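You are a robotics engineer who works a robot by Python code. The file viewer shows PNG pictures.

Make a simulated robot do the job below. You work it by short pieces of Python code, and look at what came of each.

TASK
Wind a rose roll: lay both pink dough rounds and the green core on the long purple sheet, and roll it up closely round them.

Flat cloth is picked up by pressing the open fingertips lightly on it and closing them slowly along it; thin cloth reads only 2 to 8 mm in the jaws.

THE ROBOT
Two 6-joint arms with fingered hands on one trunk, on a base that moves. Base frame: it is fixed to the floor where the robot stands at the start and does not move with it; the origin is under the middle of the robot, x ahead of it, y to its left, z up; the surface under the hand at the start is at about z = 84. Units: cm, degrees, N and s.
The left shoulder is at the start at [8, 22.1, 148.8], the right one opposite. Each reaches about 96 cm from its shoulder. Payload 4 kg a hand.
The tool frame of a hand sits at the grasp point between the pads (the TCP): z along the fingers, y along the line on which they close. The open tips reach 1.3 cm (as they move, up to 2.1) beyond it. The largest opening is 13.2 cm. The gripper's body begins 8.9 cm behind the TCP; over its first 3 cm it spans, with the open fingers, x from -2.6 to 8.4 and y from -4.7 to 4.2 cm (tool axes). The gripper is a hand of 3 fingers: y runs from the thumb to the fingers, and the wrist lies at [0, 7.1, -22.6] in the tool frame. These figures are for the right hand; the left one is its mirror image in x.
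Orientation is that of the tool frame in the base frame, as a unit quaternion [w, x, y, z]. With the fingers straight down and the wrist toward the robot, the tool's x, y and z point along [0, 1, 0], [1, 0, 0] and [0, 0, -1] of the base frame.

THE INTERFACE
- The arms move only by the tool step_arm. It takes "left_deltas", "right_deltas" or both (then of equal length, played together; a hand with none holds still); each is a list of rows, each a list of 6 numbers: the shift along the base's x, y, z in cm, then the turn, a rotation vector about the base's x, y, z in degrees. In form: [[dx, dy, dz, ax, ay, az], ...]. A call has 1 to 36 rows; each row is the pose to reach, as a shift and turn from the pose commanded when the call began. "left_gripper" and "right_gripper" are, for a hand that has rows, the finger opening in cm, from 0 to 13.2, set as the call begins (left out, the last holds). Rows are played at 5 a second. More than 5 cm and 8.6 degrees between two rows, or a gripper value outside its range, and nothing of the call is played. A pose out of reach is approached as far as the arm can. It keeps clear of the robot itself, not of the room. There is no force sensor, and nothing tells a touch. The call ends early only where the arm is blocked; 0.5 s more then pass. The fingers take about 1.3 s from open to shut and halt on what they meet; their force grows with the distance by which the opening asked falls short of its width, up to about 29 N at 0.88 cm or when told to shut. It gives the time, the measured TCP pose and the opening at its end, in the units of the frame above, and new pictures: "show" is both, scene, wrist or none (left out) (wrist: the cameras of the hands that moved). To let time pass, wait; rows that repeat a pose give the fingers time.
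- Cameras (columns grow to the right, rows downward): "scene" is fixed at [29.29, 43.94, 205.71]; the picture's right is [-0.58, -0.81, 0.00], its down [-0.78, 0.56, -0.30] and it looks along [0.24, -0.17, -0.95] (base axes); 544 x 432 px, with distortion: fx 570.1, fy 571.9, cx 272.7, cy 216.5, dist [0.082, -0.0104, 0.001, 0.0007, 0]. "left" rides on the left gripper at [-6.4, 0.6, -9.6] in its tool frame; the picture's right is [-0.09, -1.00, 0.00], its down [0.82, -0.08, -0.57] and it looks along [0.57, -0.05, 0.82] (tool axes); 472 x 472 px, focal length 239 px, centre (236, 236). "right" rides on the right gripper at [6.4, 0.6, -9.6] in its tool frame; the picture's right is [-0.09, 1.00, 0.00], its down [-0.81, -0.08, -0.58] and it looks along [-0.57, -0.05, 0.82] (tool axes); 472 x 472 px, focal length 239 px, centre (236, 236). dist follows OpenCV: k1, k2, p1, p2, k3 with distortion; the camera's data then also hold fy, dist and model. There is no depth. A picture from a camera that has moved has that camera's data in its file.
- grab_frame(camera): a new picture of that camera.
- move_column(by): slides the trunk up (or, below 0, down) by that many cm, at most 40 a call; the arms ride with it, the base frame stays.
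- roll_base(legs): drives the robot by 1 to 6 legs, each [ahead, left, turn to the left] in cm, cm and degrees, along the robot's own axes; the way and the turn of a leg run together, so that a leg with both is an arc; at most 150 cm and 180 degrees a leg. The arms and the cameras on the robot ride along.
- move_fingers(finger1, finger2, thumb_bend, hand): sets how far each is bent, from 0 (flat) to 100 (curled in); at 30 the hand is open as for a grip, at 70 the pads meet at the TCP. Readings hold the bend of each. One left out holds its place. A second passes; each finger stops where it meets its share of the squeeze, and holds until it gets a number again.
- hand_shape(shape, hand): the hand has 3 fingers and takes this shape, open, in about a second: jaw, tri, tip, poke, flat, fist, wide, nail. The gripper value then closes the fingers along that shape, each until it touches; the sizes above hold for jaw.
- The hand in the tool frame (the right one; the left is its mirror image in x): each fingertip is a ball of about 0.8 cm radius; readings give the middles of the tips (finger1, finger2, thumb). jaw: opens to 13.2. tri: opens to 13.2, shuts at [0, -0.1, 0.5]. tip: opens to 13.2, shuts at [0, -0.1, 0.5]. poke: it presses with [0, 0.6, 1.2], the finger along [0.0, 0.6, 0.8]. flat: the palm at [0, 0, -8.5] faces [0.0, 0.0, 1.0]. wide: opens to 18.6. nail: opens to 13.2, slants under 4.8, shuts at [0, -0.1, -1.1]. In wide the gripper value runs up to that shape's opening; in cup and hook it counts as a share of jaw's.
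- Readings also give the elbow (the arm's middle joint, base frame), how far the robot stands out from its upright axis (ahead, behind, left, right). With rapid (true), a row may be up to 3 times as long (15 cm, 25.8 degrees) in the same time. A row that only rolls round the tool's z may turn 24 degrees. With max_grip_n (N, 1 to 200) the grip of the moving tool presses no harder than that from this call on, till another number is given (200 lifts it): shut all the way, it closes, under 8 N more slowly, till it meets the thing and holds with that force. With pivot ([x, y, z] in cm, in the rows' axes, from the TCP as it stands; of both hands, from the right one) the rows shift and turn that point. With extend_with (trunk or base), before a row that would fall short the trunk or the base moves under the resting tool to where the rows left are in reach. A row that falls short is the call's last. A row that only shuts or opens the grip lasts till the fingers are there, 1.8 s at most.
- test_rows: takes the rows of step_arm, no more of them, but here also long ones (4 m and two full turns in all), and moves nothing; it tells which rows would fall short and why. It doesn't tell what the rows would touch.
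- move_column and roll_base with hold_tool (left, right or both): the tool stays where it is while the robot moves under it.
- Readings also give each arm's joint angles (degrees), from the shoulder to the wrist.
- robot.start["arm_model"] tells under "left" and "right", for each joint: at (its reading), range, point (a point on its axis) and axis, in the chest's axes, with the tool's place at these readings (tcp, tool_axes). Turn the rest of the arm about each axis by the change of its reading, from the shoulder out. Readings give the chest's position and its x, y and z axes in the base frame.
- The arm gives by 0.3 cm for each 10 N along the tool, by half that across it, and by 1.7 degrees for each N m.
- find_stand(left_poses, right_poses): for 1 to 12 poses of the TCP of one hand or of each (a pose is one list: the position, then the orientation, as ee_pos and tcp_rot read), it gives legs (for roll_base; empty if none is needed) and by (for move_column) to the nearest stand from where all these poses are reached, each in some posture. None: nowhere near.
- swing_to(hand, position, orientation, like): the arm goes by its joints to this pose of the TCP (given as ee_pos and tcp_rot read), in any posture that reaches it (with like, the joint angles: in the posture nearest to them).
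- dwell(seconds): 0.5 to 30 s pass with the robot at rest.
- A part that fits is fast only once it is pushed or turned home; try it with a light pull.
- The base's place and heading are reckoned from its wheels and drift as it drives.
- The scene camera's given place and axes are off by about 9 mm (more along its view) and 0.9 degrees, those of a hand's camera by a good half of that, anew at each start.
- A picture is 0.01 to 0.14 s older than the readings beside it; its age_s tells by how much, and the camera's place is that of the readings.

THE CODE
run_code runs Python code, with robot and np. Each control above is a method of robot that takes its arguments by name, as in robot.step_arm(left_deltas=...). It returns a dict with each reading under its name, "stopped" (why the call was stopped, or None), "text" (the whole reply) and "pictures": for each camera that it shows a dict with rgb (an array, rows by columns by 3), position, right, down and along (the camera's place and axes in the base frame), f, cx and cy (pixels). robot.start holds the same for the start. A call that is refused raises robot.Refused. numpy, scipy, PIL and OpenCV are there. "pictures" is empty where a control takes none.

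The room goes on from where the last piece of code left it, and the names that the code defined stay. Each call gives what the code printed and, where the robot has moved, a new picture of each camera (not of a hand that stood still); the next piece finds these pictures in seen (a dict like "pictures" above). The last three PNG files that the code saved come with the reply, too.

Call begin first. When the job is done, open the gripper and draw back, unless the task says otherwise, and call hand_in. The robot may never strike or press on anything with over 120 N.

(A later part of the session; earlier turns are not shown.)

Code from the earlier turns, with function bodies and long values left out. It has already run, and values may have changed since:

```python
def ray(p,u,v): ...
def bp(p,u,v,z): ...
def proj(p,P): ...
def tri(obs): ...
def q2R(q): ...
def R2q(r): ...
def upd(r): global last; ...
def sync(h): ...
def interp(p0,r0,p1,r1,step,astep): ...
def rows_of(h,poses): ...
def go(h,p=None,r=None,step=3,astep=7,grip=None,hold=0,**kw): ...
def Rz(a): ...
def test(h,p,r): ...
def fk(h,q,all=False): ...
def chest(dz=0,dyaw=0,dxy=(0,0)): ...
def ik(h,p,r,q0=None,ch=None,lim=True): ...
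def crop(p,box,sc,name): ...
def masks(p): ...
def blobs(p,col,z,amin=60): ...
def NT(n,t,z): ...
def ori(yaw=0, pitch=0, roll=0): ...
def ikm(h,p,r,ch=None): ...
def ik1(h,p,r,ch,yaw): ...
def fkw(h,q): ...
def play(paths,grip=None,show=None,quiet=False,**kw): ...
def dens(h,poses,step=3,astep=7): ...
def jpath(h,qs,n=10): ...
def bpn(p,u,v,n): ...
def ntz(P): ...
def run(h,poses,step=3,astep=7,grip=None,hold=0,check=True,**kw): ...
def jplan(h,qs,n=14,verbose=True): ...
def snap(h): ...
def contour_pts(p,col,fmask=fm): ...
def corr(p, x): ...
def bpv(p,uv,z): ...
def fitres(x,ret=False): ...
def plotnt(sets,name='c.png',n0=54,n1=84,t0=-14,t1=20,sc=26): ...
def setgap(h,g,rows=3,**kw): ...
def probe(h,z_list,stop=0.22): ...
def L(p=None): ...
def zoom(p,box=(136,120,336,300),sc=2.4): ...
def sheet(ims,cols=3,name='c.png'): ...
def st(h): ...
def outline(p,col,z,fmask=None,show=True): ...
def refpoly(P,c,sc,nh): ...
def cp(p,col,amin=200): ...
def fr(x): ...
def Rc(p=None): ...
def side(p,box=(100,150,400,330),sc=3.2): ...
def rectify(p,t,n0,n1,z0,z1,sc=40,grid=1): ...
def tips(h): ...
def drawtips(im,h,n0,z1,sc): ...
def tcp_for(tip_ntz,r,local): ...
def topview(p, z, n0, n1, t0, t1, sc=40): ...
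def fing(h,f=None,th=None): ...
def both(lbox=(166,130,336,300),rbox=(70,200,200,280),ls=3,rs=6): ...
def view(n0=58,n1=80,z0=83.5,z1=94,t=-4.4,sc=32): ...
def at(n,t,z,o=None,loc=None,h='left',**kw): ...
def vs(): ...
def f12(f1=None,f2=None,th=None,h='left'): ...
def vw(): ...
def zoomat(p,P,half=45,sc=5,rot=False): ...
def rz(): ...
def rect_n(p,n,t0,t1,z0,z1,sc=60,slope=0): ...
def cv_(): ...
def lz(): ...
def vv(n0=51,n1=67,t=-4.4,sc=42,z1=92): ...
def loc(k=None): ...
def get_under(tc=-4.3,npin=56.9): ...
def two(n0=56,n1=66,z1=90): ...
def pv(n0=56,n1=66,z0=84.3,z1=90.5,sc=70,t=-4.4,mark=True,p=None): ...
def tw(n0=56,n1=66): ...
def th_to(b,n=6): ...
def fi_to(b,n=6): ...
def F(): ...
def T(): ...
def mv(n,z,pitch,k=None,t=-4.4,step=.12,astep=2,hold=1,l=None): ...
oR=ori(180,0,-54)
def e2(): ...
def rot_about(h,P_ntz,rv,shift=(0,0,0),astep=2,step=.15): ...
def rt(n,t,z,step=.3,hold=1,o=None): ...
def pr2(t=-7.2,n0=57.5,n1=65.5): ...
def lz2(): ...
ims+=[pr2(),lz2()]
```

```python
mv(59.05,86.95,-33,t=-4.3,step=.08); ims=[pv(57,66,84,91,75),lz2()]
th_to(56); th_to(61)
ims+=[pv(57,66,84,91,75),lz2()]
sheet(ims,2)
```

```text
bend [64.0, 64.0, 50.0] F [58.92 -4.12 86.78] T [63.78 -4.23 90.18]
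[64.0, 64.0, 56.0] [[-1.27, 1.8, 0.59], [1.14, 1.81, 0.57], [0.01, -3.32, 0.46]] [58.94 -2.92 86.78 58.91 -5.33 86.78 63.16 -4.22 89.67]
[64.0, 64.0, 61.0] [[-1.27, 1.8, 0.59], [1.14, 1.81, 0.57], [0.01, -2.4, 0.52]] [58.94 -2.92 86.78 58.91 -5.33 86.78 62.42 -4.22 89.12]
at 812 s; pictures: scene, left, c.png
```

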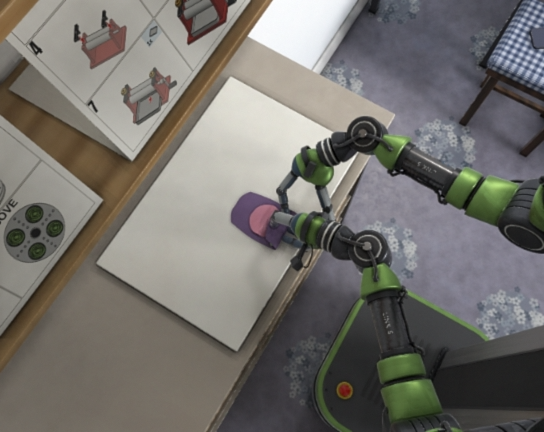

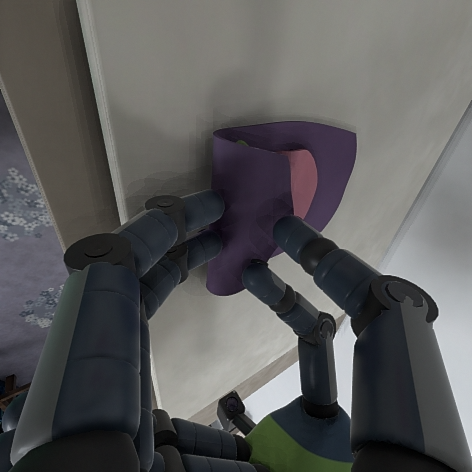

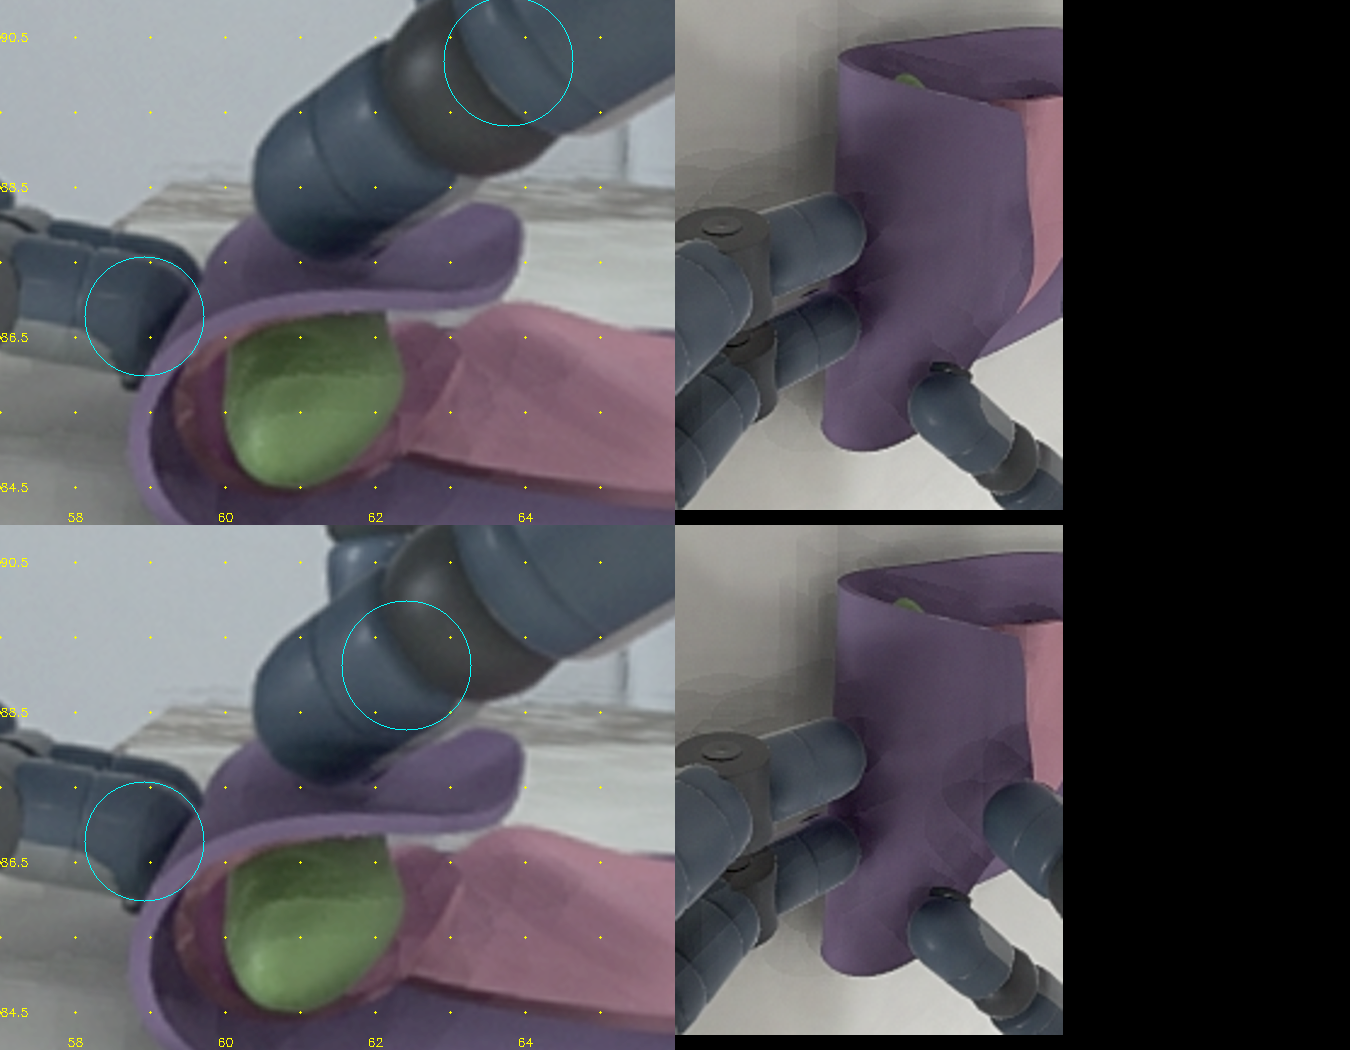

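```python
mv(59.0,87.0,-22,t=-4.3,step=.08,astep=1.5); ims=[pv(57,66,84,91,75),lz2()]
mv(59.0,87.0,-15,t=-4.3,step=.08,astep=1.5); ims+=[pv(57,66,84,91,75),lz2()]
sheet(ims,2)
```

```text
bend [64.0, 64.0, 61.0] F [59.   -4.2  86.85] T [62.87 -4.3  88.48]
bend [64.0, 64.0, 61.0] F [58.91 -4.04 86.86] T [62.95 -4.14 88.01]
at 816 s; pictures: scene, left, c.png
```

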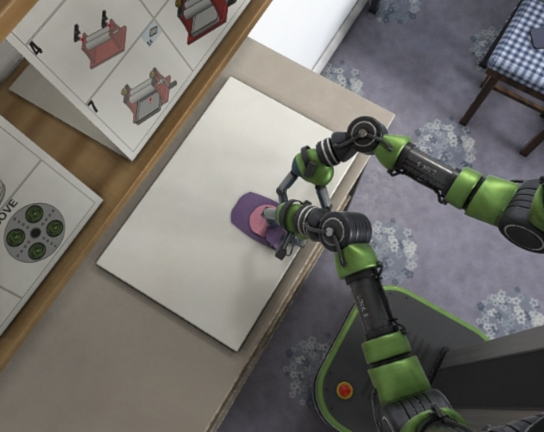

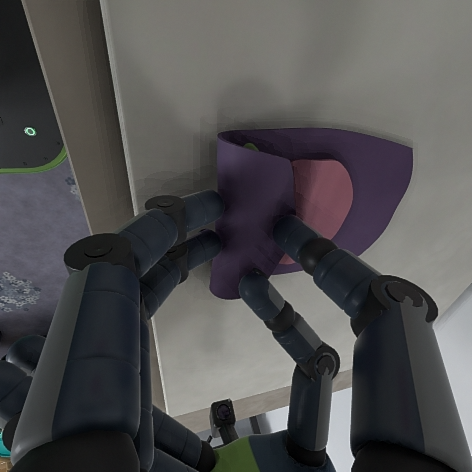

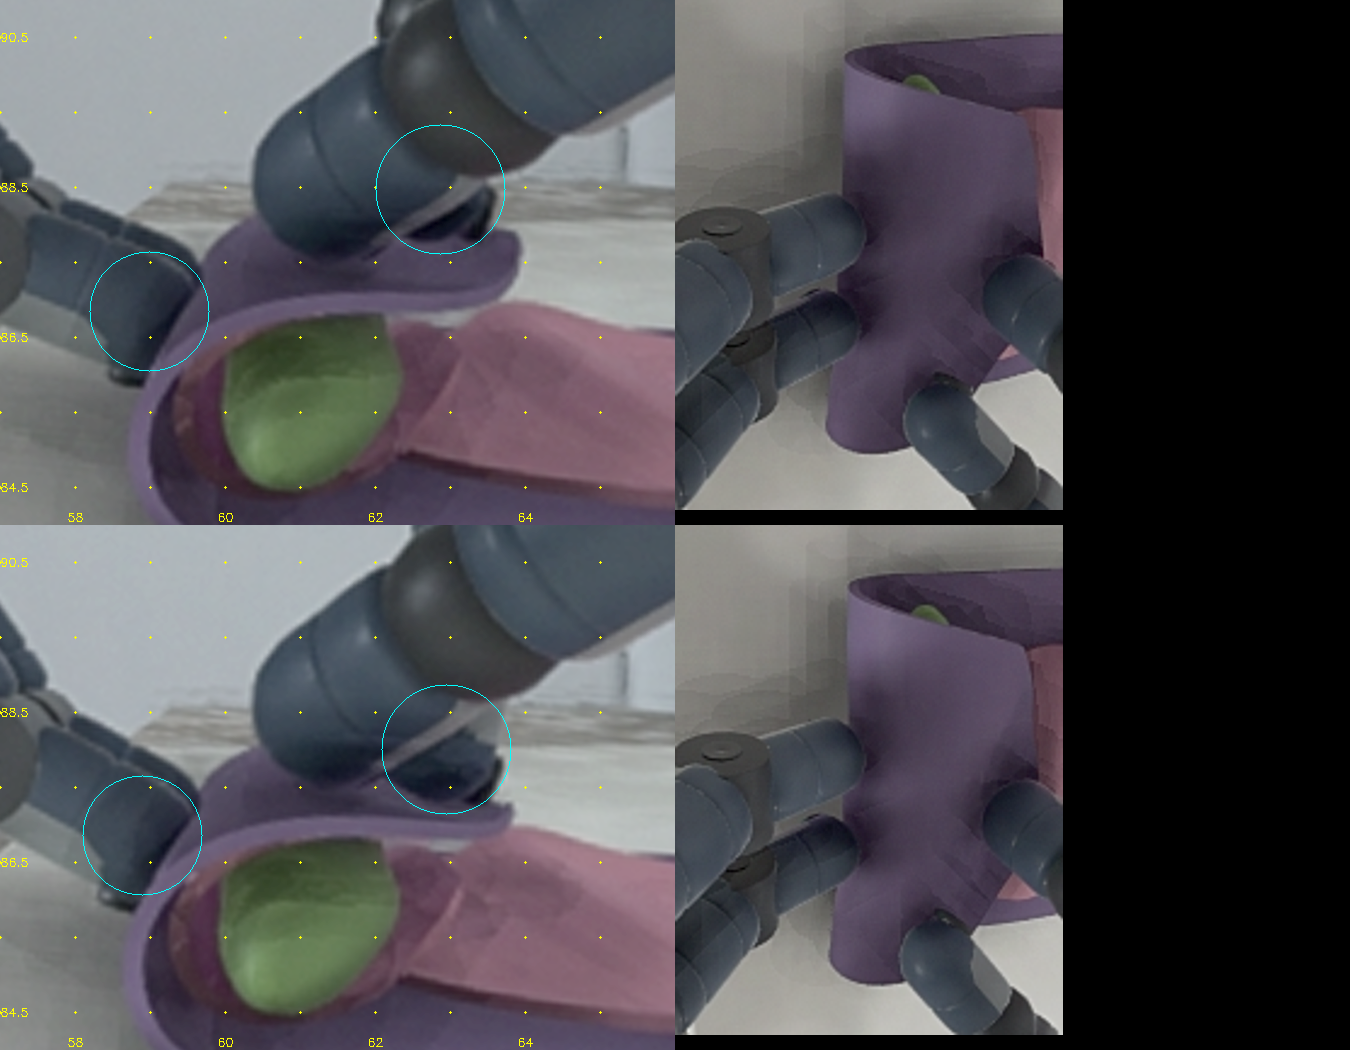

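```python
mv(58.95,87.0,-9,t=-4.35,step=.08,astep=1.5); ims=[pv(57,66,84,91,75),lz2()]
mv(58.9,86.95,-5,t=-4.35,step=.08,astep=1.5); ims+=[pv(57,66,84,91,75),lz2()]
sheet(ims,2)
```

```text
bend [64.0, 64.0, 61.0] F [58.88 -4.09 86.88] T [63.03 -4.19 87.59]
bend [64.0, 64.0, 61.0] F [59.02 -4.35 86.83] T [63.2  -4.47 87.25]
at 818 s; pictures: scene, left, c.png
```

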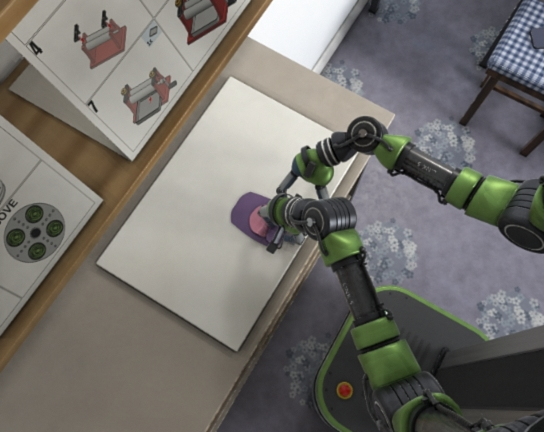

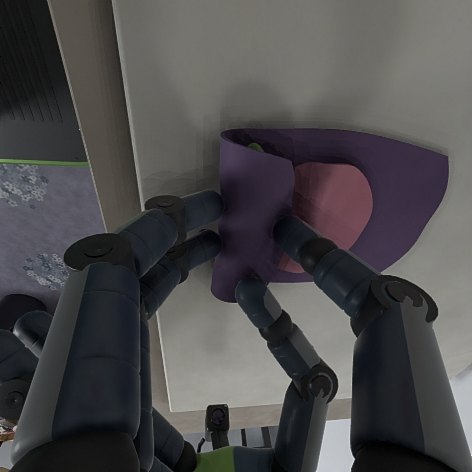

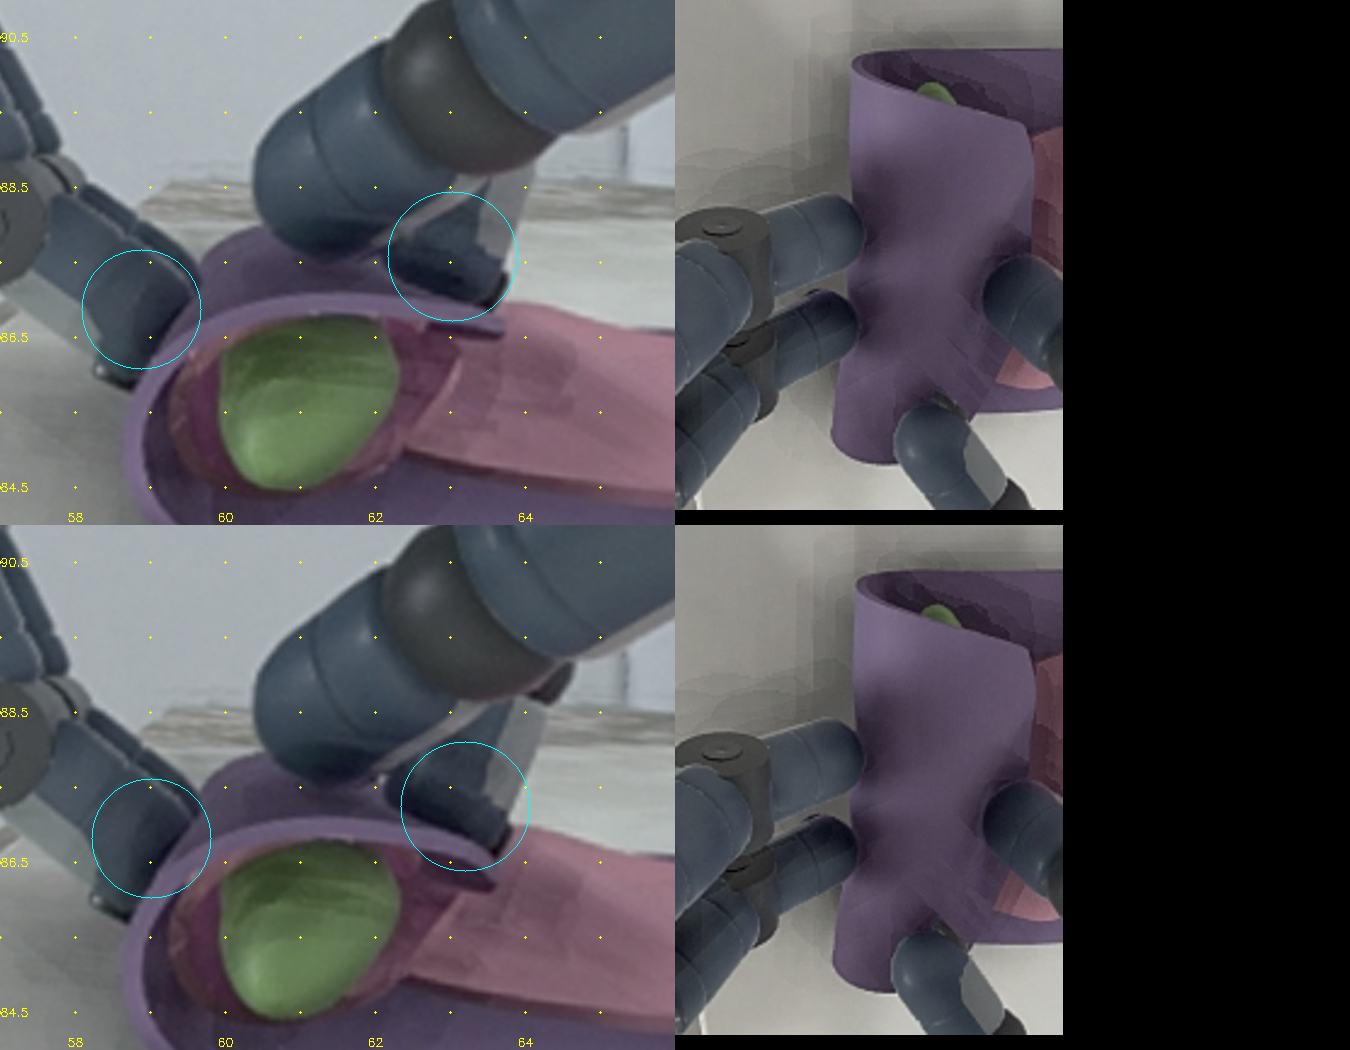

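```python
th_to(63); ims=[pv(57,66,84,91,75),lz2()]
rt(61.3,-7.6,89.4,step=.12); ims+=[pv(57,66,84,91,75),lz2()]
sheet(ims,2)
```

```text
[64.0, 64.0, 63.0] [[-1.27, 1.8, 0.59], [1.14, 1.81, 0.57], [0.0, -2.12, 0.52]] [59.05 -3.15 86.84 59.01 -5.56 86.85 62.93 -4.46 87.25]
right thumb [61.37 -7.59 89.28] f2 [50.3  -8.38 91.27]
at 821 s; pictures: scene, right, left, c.png
```

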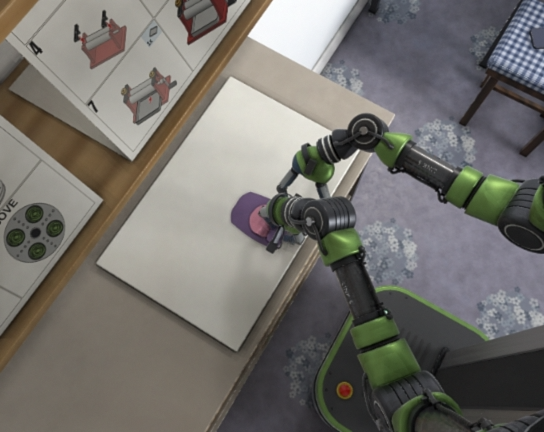

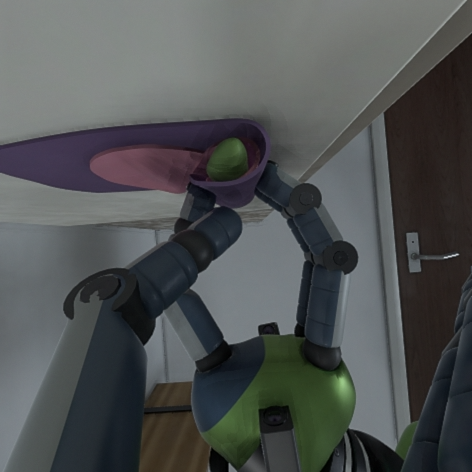

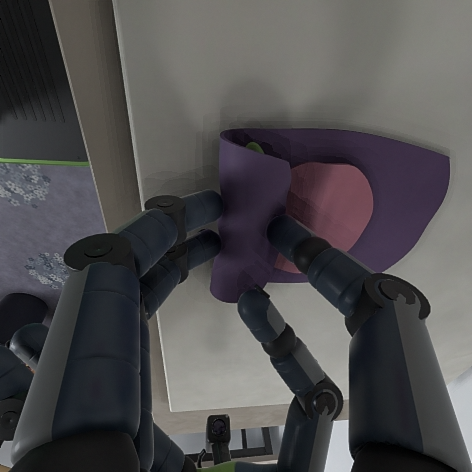

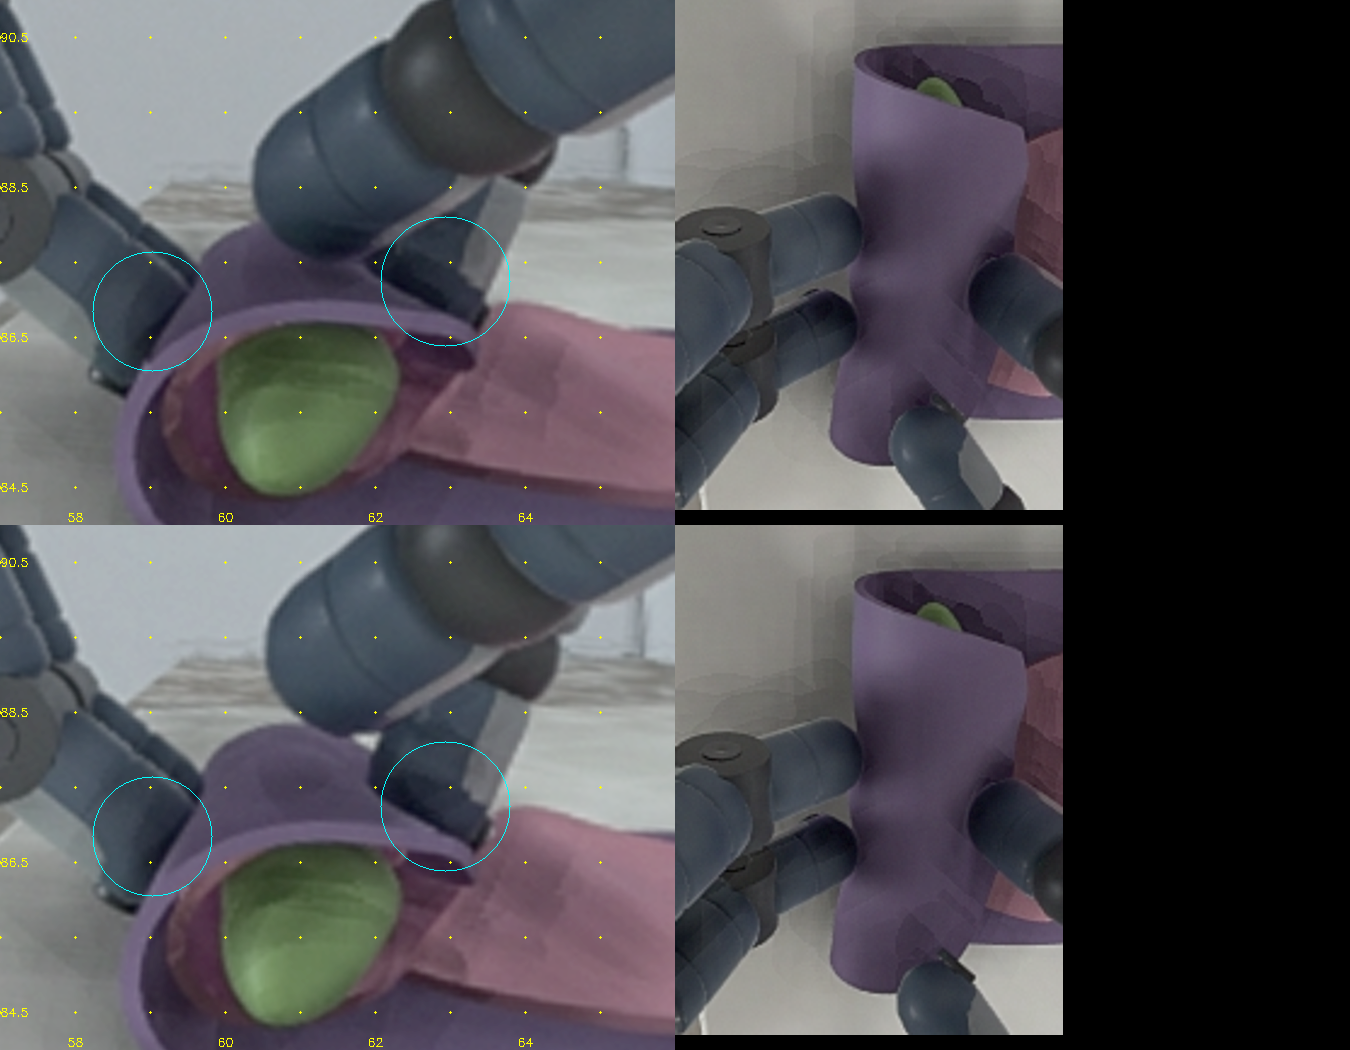

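```python
rt(61.6,-12.5,89.8,step=.6)
for i in range(2): upd(robot.move_fingers(hand='right',thumb_bend=25.))
oV=ori(180,0,-58)
def cam(n=62.3,t=-11.8,z=89.0,o=None):
    o=oV if o is None else o
    run('right',[(NT(n,t,z),o)],step=.6,astep=2,hold=1,quiet=True); print('cam',ntz(Rc()['position']),tips('right').ravel())
cam()
def pw(n0=57,n1=67,z1=91): return [pv(n0,n1,84.3,z1,75),lz2()]
sheet(pw(),2)
```

```text
right thumb [ 61.57 -12.28  89.86] f2 [ 50.49 -13.06  91.84]
cam [ 61.74 -21.99  88.75] [ 51.89 -13.37  88.57  51.94 -12.28  90.64  70.28 -11.56  88.84]
at 826 s; pictures: scene, right, c.png
```

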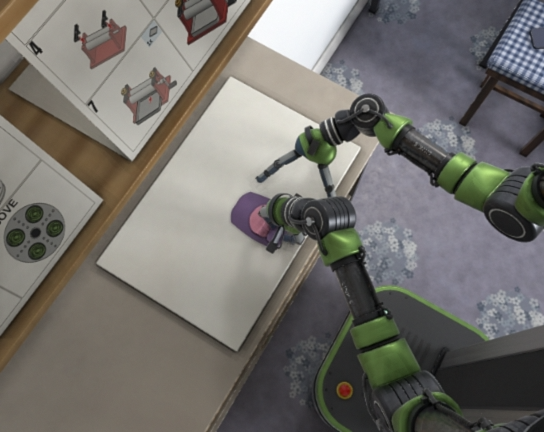

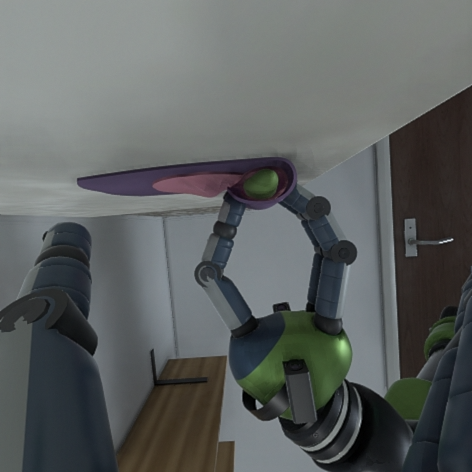

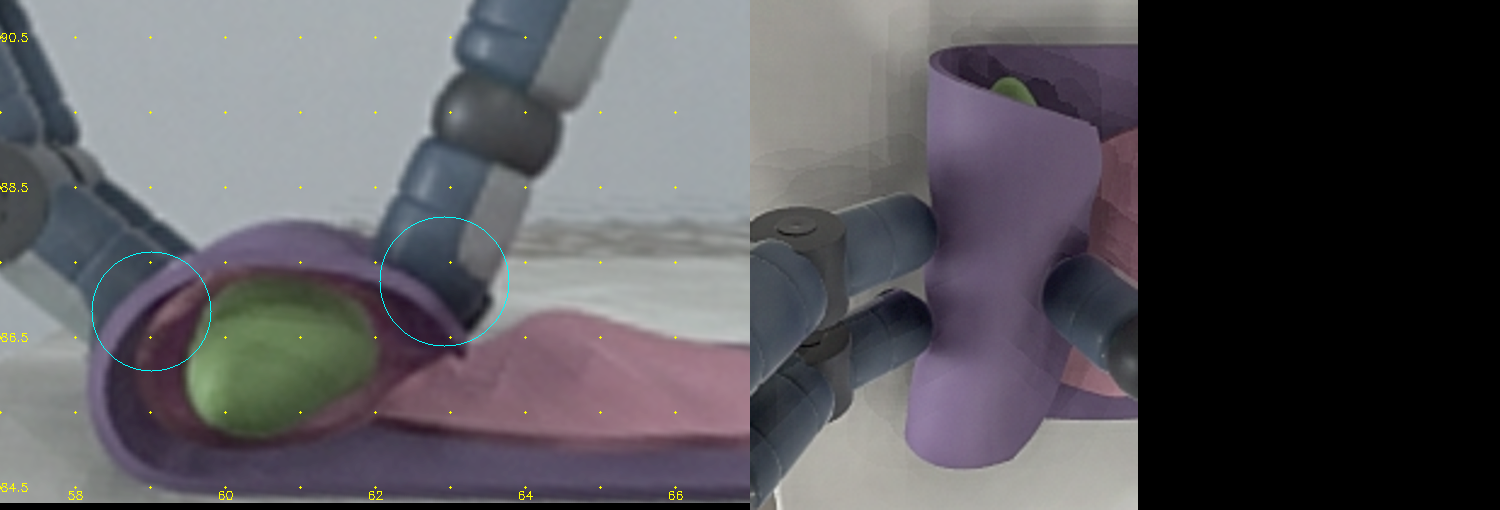

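```python
def mid(): return (loc()+loc(1))/2
for pt,c in [(35,(62.3,-4.35,88.6)),(45,(62.6,-4.35,88.7)),(52,(62.7,-4.35,88.8)),(60,(62.9,-4.35,89))]:
    o=ori(-180,pt); print(pt,test('left',tcp_for(c,o,mid()),o)[:260])
mv(61.3,87.8,5,t=-4.35,l=mid(),step=.06,astep=1); ims=pw()
sheet(ims,2)
```

```text
35 every row is in reach
left fingertips at the last pose, as now bent (base frame): [[57.0, 20.8, 89.5], [58.0, 18.6, 89.5], [60.5, 21.0, 87.4]]
45 every row is in reach
left fingertips at the last pose, as now bent (base frame): [[57.5, 21.0, 89.9], [58.4, 18.8, 89.9], [60.6, 21.0, 87.2]]
52 left hand would fall short: row 3 (row 3: the arm is stretched; short by 0.2 cm and 4.0 degrees; the last pose is in reach with the trunk moved by -15.0 cm; with extend_with the robot looks for a place from which the rows are in reach)
left fingertips at the l
60 left hand would fall short: row 4 (row 4: the arm is stretched; short by 0.6 cm and 12.0 degrees; the last pose is in reach with the trunk moved by -10.0 cm; with extend_with the robot looks for a place from which the rows are in reach)
left fingertips at the 
bend [64.0, 64.0, 64.0] F [59.36 -4.26 87.69] T [63.27 -4.36 87.4 ]
at 830 s; pictures: scene, left, c.png
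```

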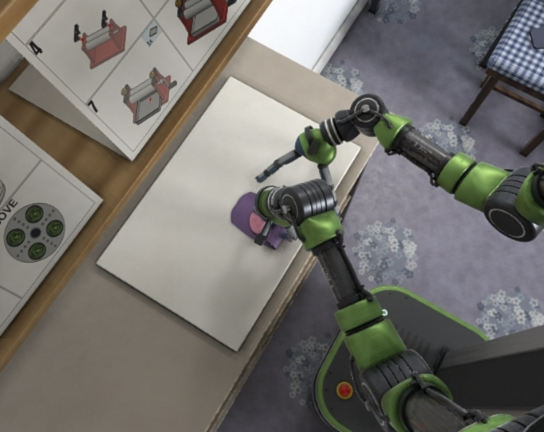

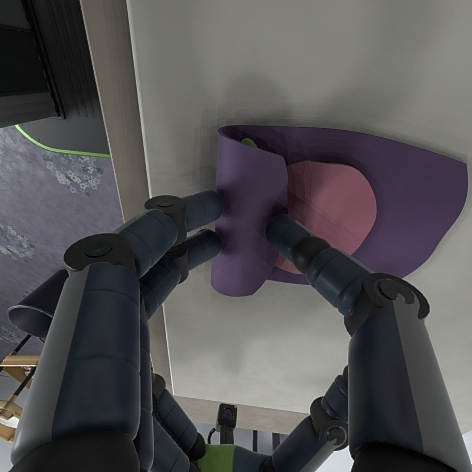

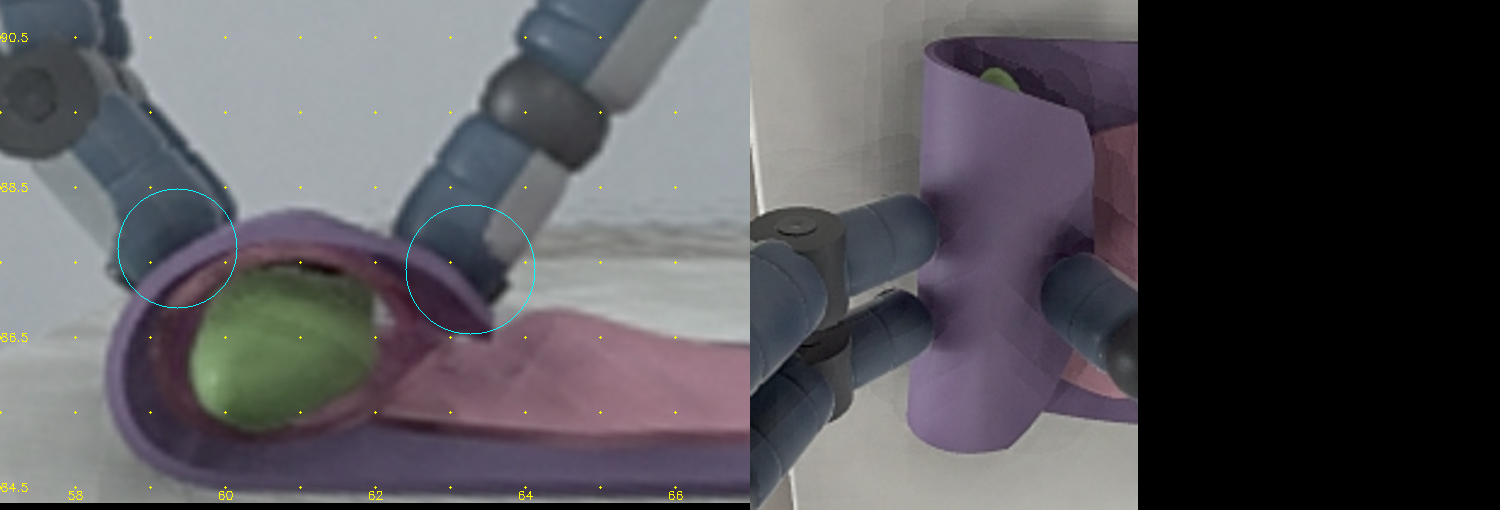

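```python
def rclamp_in(n=61.1,t=-7.4,z=88.35):
    run('right',[(NT(n-.85,-12.3,90.3),oR)],step=.6,astep=2,quiet=True)
    for i in range(3):
        r=upd(robot.move_fingers(hand='right',thumb_bend=70.))
        if abs(r['right_bend'][2]-70)<.6: break
    rt(n,t-1,89.9,step=.5); rt(n,t,89.2,step=.25); rt(n,t,z,step=.1,hold=2)
rclamp_in(61.05,-7.45,88.35)
ims=[pr2(),lz2()]
fi_to(60)
mv(63.25,87.4,-14,k=1,t=-4.35,step=.08,astep=1.5)
ims+=[pr2(),lz2()]
sheet(ims,2)
```

```text
right thumb [61.18 -8.62 89.97] f2 [49.9  -9.35 91.94]
right thumb [61.23 -7.48 89.17] f2 [49.95 -8.22 91.15]
right thumb [61.12 -7.4  88.41] f2 [49.84 -8.14 90.34]
[60.0, 60.0, 64.0] [[-1.22, 2.41, 0.49], [1.22, 2.41, 0.52], [0.0, -2.12, 0.52]] [58.78 -3.1  87.83 58.75 -5.54 87.8  63.28 -4.36 87.41]
bend [60.0, 60.0, 64.0] F [58.79 -4.21 86.34] T [63.2  -4.26 87.4 ]
at 842 s; pictures: scene, right, left, c.png
```

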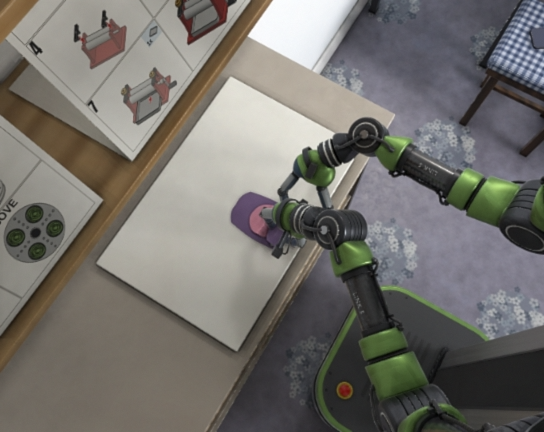

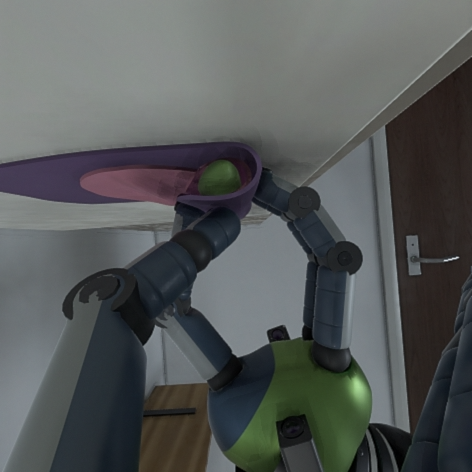

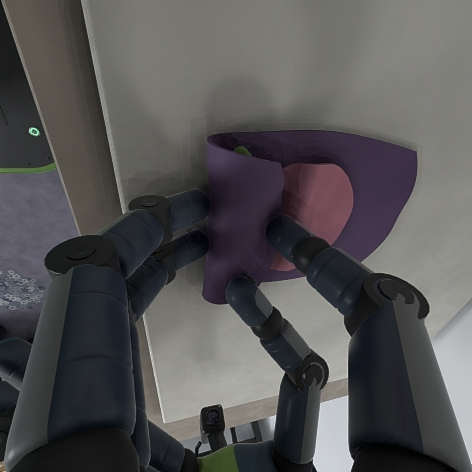

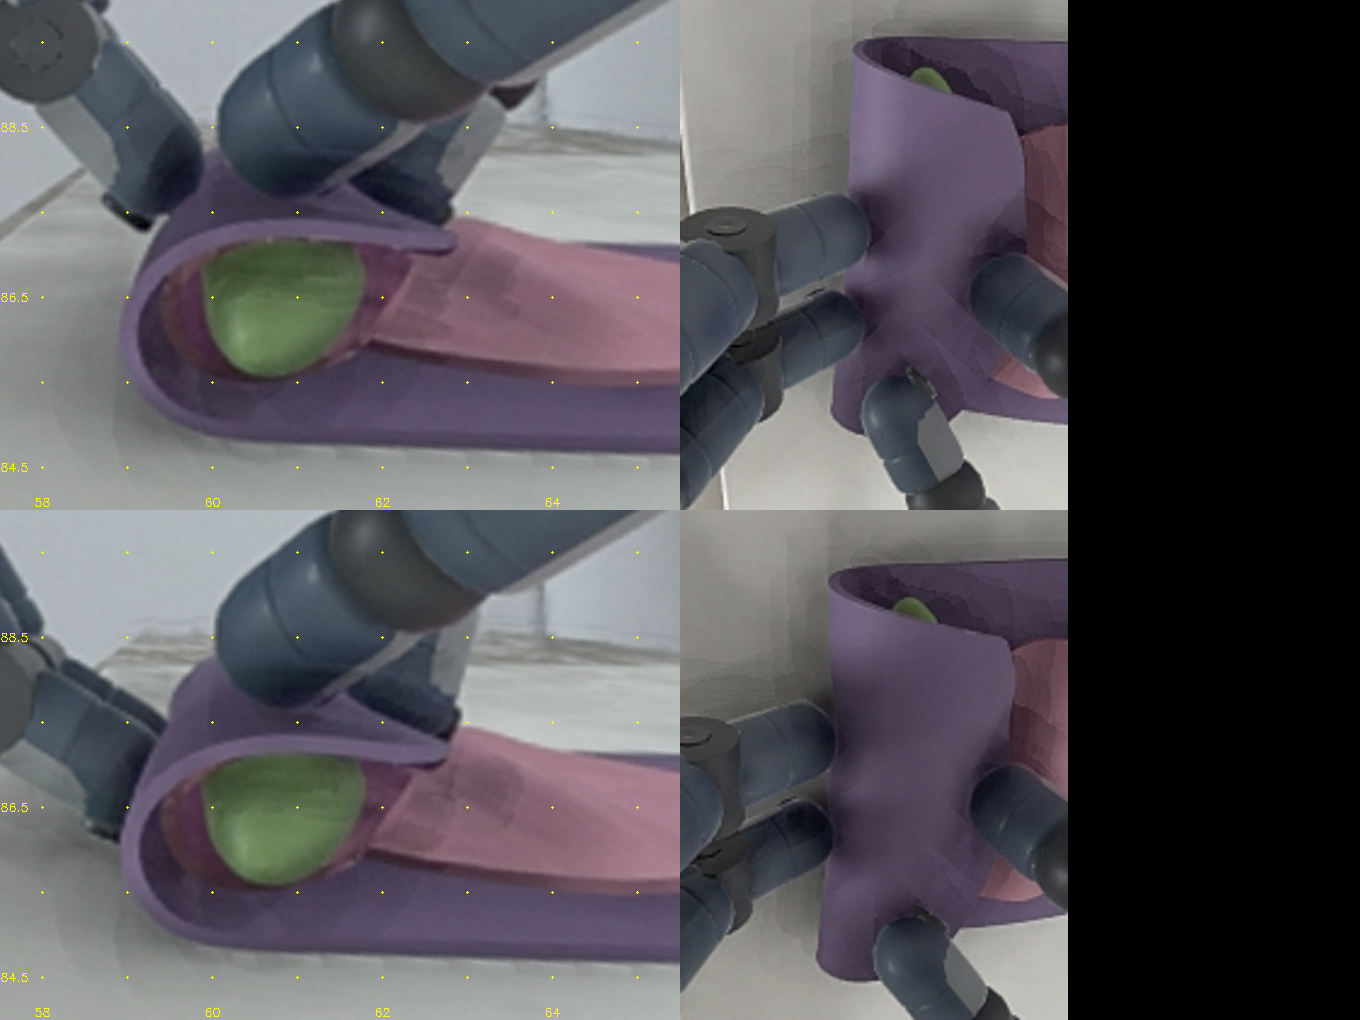

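```python
rt(61.4,-7.5,88.95,step=.1)
mv(59.25,86.5,-12,t=-4.35,step=.06,astep=1); ims=[pr2(),lz2()]
fi_to(62)
mv(63.6,87.1,-9,k=1,t=-4.35,step=.06,astep=1); ims+=[pr2(),lz2()]
sheet(ims,2)
```

```text
right thumb [61.58 -7.43 88.89] f2 [50.46 -8.21 90.9 ]
bend [60.0, 60.0, 64.0] F [59.22 -4.26 86.27] T [63.65 -4.31 87.21]
[61.0, 61.0, 64.0] [[-1.18, 2.17, 0.56], [1.21, 2.17, 0.61], [0.0, -2.12, 0.52]] [59.48 -3.09 86.28 59.46 -5.48 86.23 63.65 -4.31 87.22]
bend [62.0, 62.0, 64.0] F [59.37 -4.26 86.31] T [63.59 -4.29 86.96]
at 853 s; pictures: scene, right, left, c.png
```

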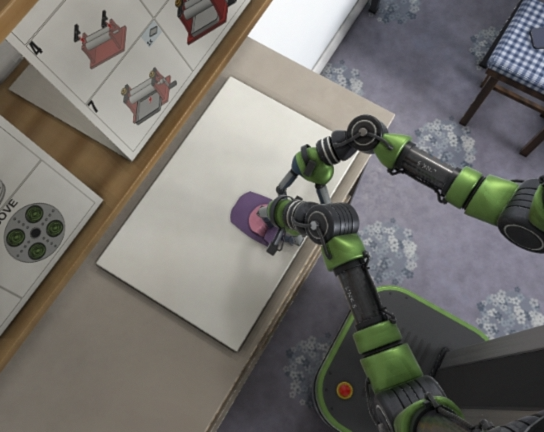

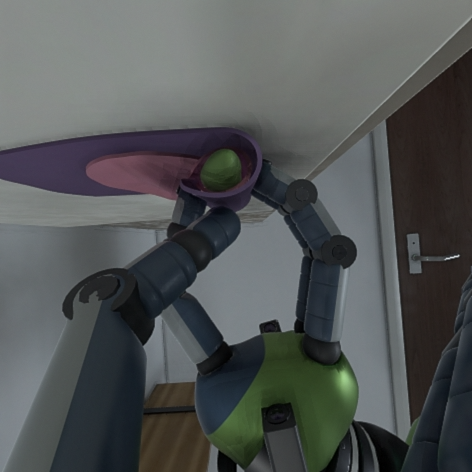

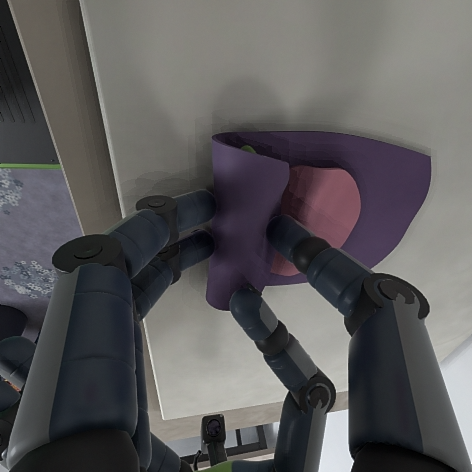

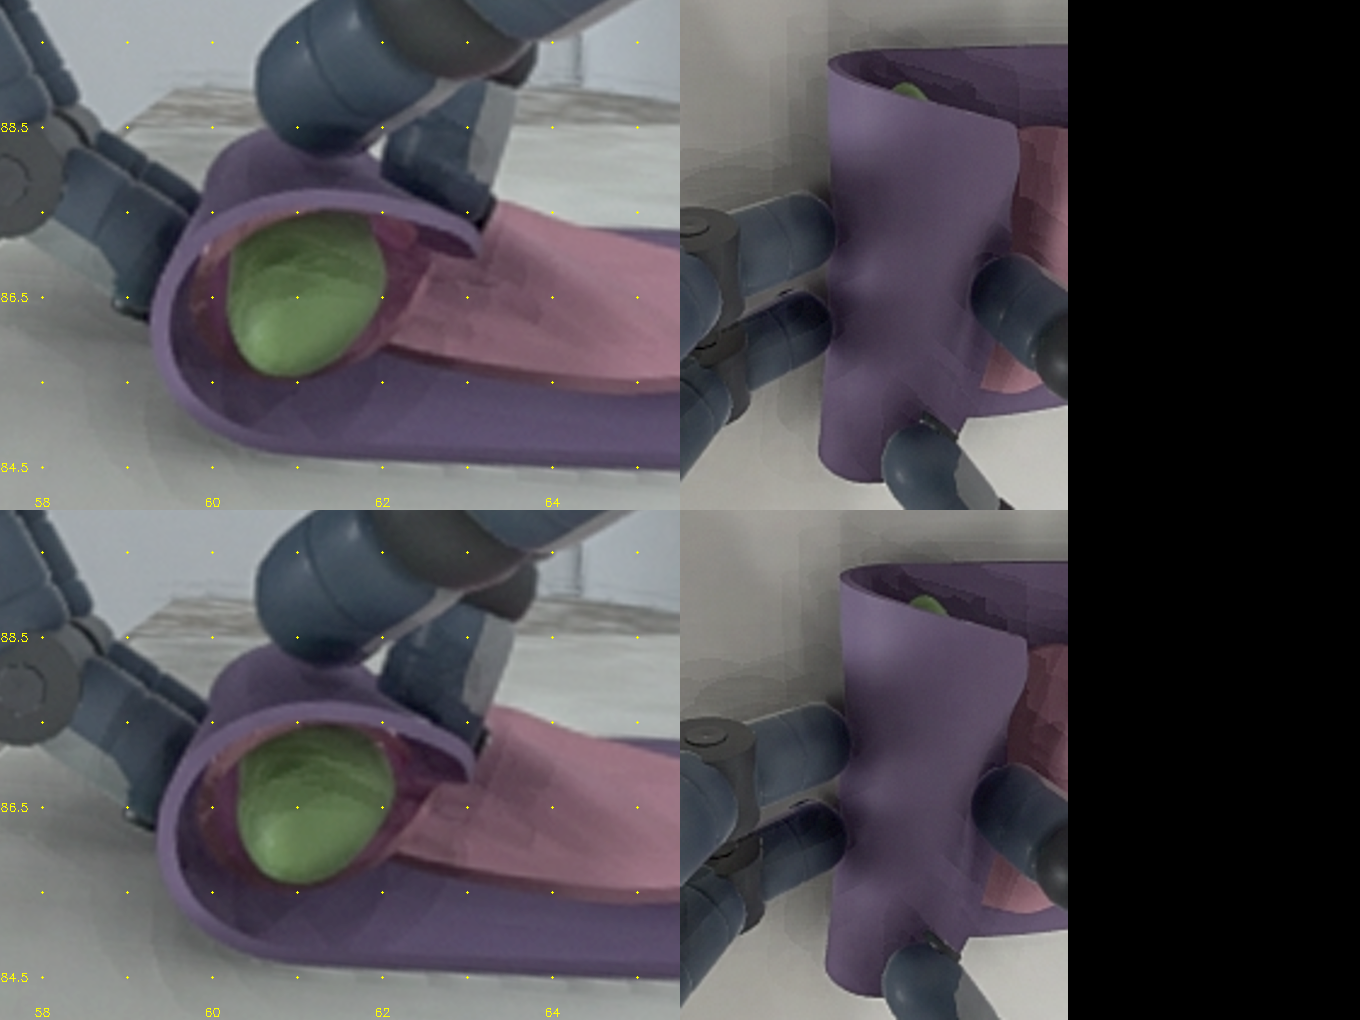

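```python
fi_to(64,2); th_to(65,2)
ims=[pr2(),lz2()]
rt(61.7,-8.2,89.6,step=.2); rt(62,-12.5,89.8,step=.6)
for i in range(2): upd(robot.move_fingers(hand='right',thumb_bend=25.))
cam(63.0)
ims+=pw(); sheet(ims,2)
```

```text
[63.0, 63.0, 63.0] [[-1.19, 1.83, 0.54], [1.17, 1.85, 0.53], [0.0, -2.12, 0.52]] [59.67 -3.07 86.32 59.63 -5.43 86.31 63.56 -4.29 86.94]
[63.0, 63.0, 65.0] [[-1.19, 1.83, 0.54], [1.17, 1.85, 0.53], [0.01, -1.91, 0.46]] [59.67 -3.07 86.33 59.63 -5.43 86.32 63.35 -4.3  86.98]
right thumb [61.64 -8.11 89.44] f2 [50.52 -8.9  91.45]
right thumb [ 62.11 -12.38  89.76] f2 [ 50.99 -13.17  91.77]
cam [ 62.6  -21.93  88.8 ] [ 52.81 -13.6   88.72  52.85 -12.5   90.79  71.12 -11.77  89.02]
at 863 s; pictures: scene, right, left, c.png
```

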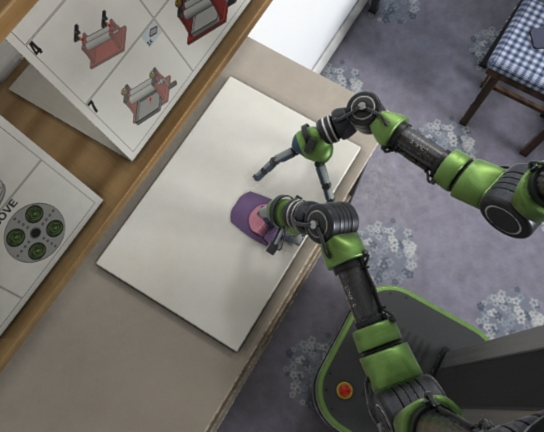

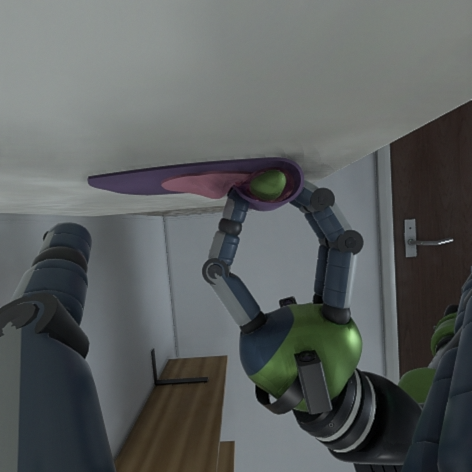

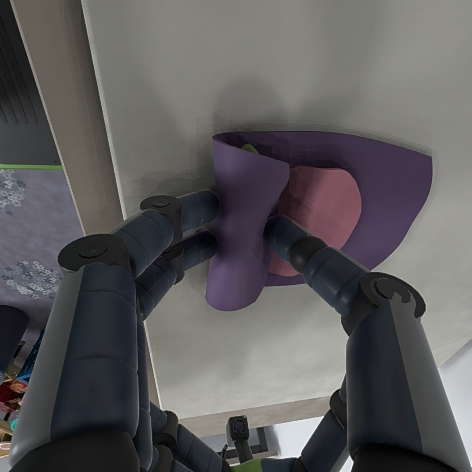

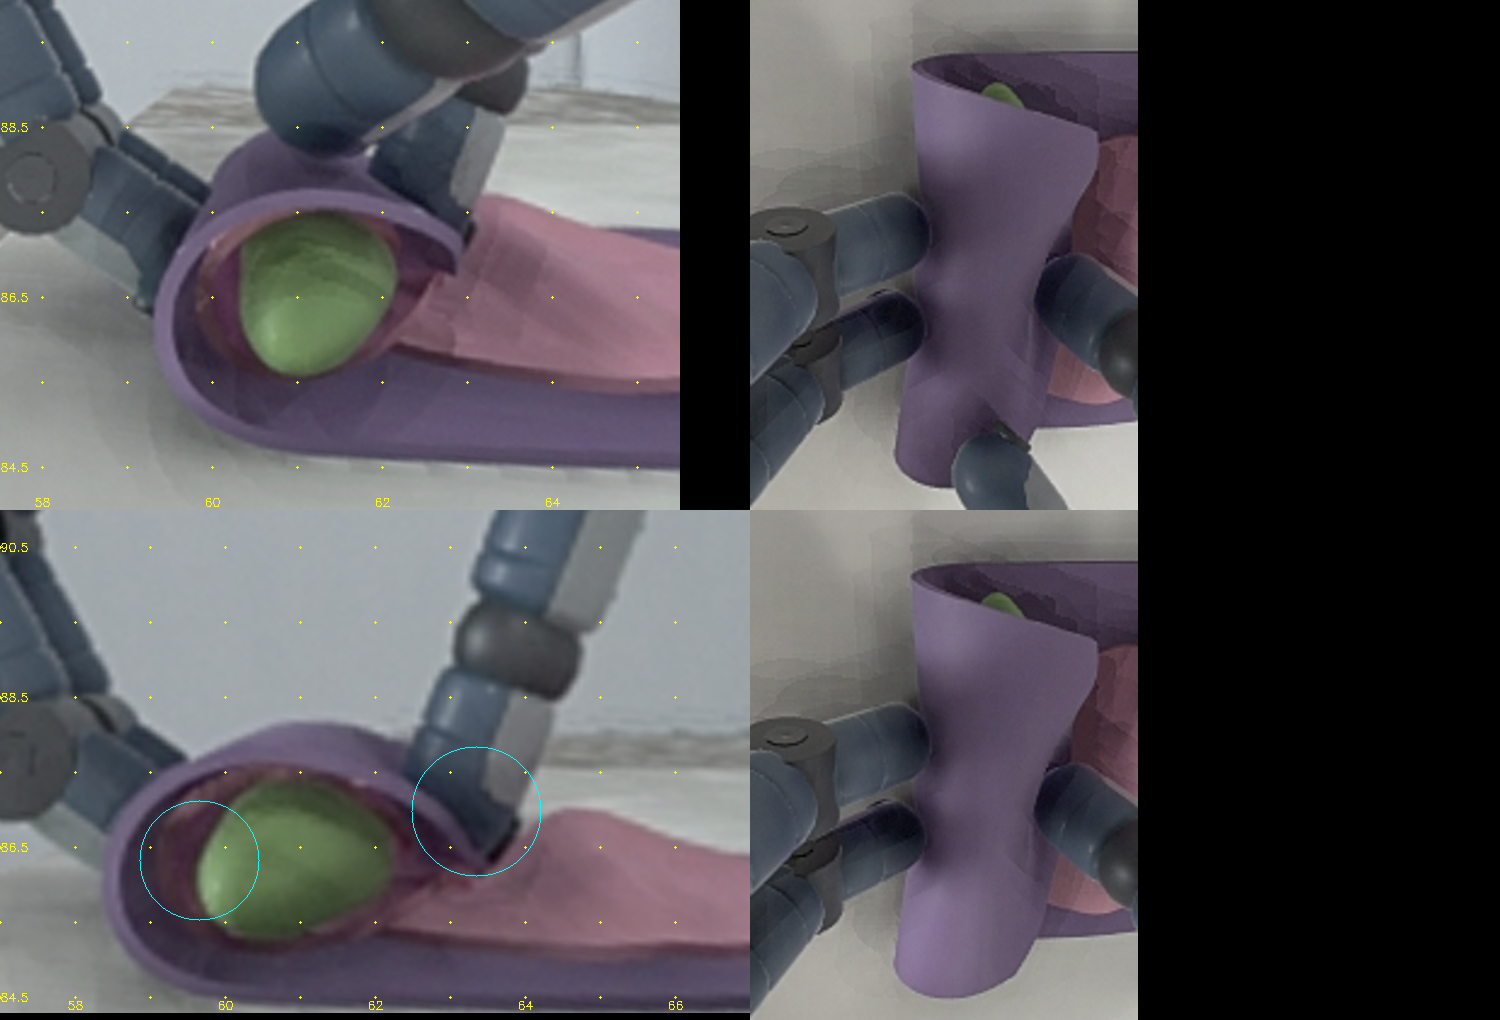

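```python
c=(F()+T())/2; print(c)
mv(61.65,87.25,-5,t=-4.33,l=mid(),step=.05,astep=1); ims=pw()
sheet(ims,2)
```

```text
[61.5  -4.28 86.65]
bend [63.0, 63.0, 65.0] F [59.78 -4.17 86.91] T [63.5  -4.24 87.32]
at 865 s; pictures: scene, left, c.png
```

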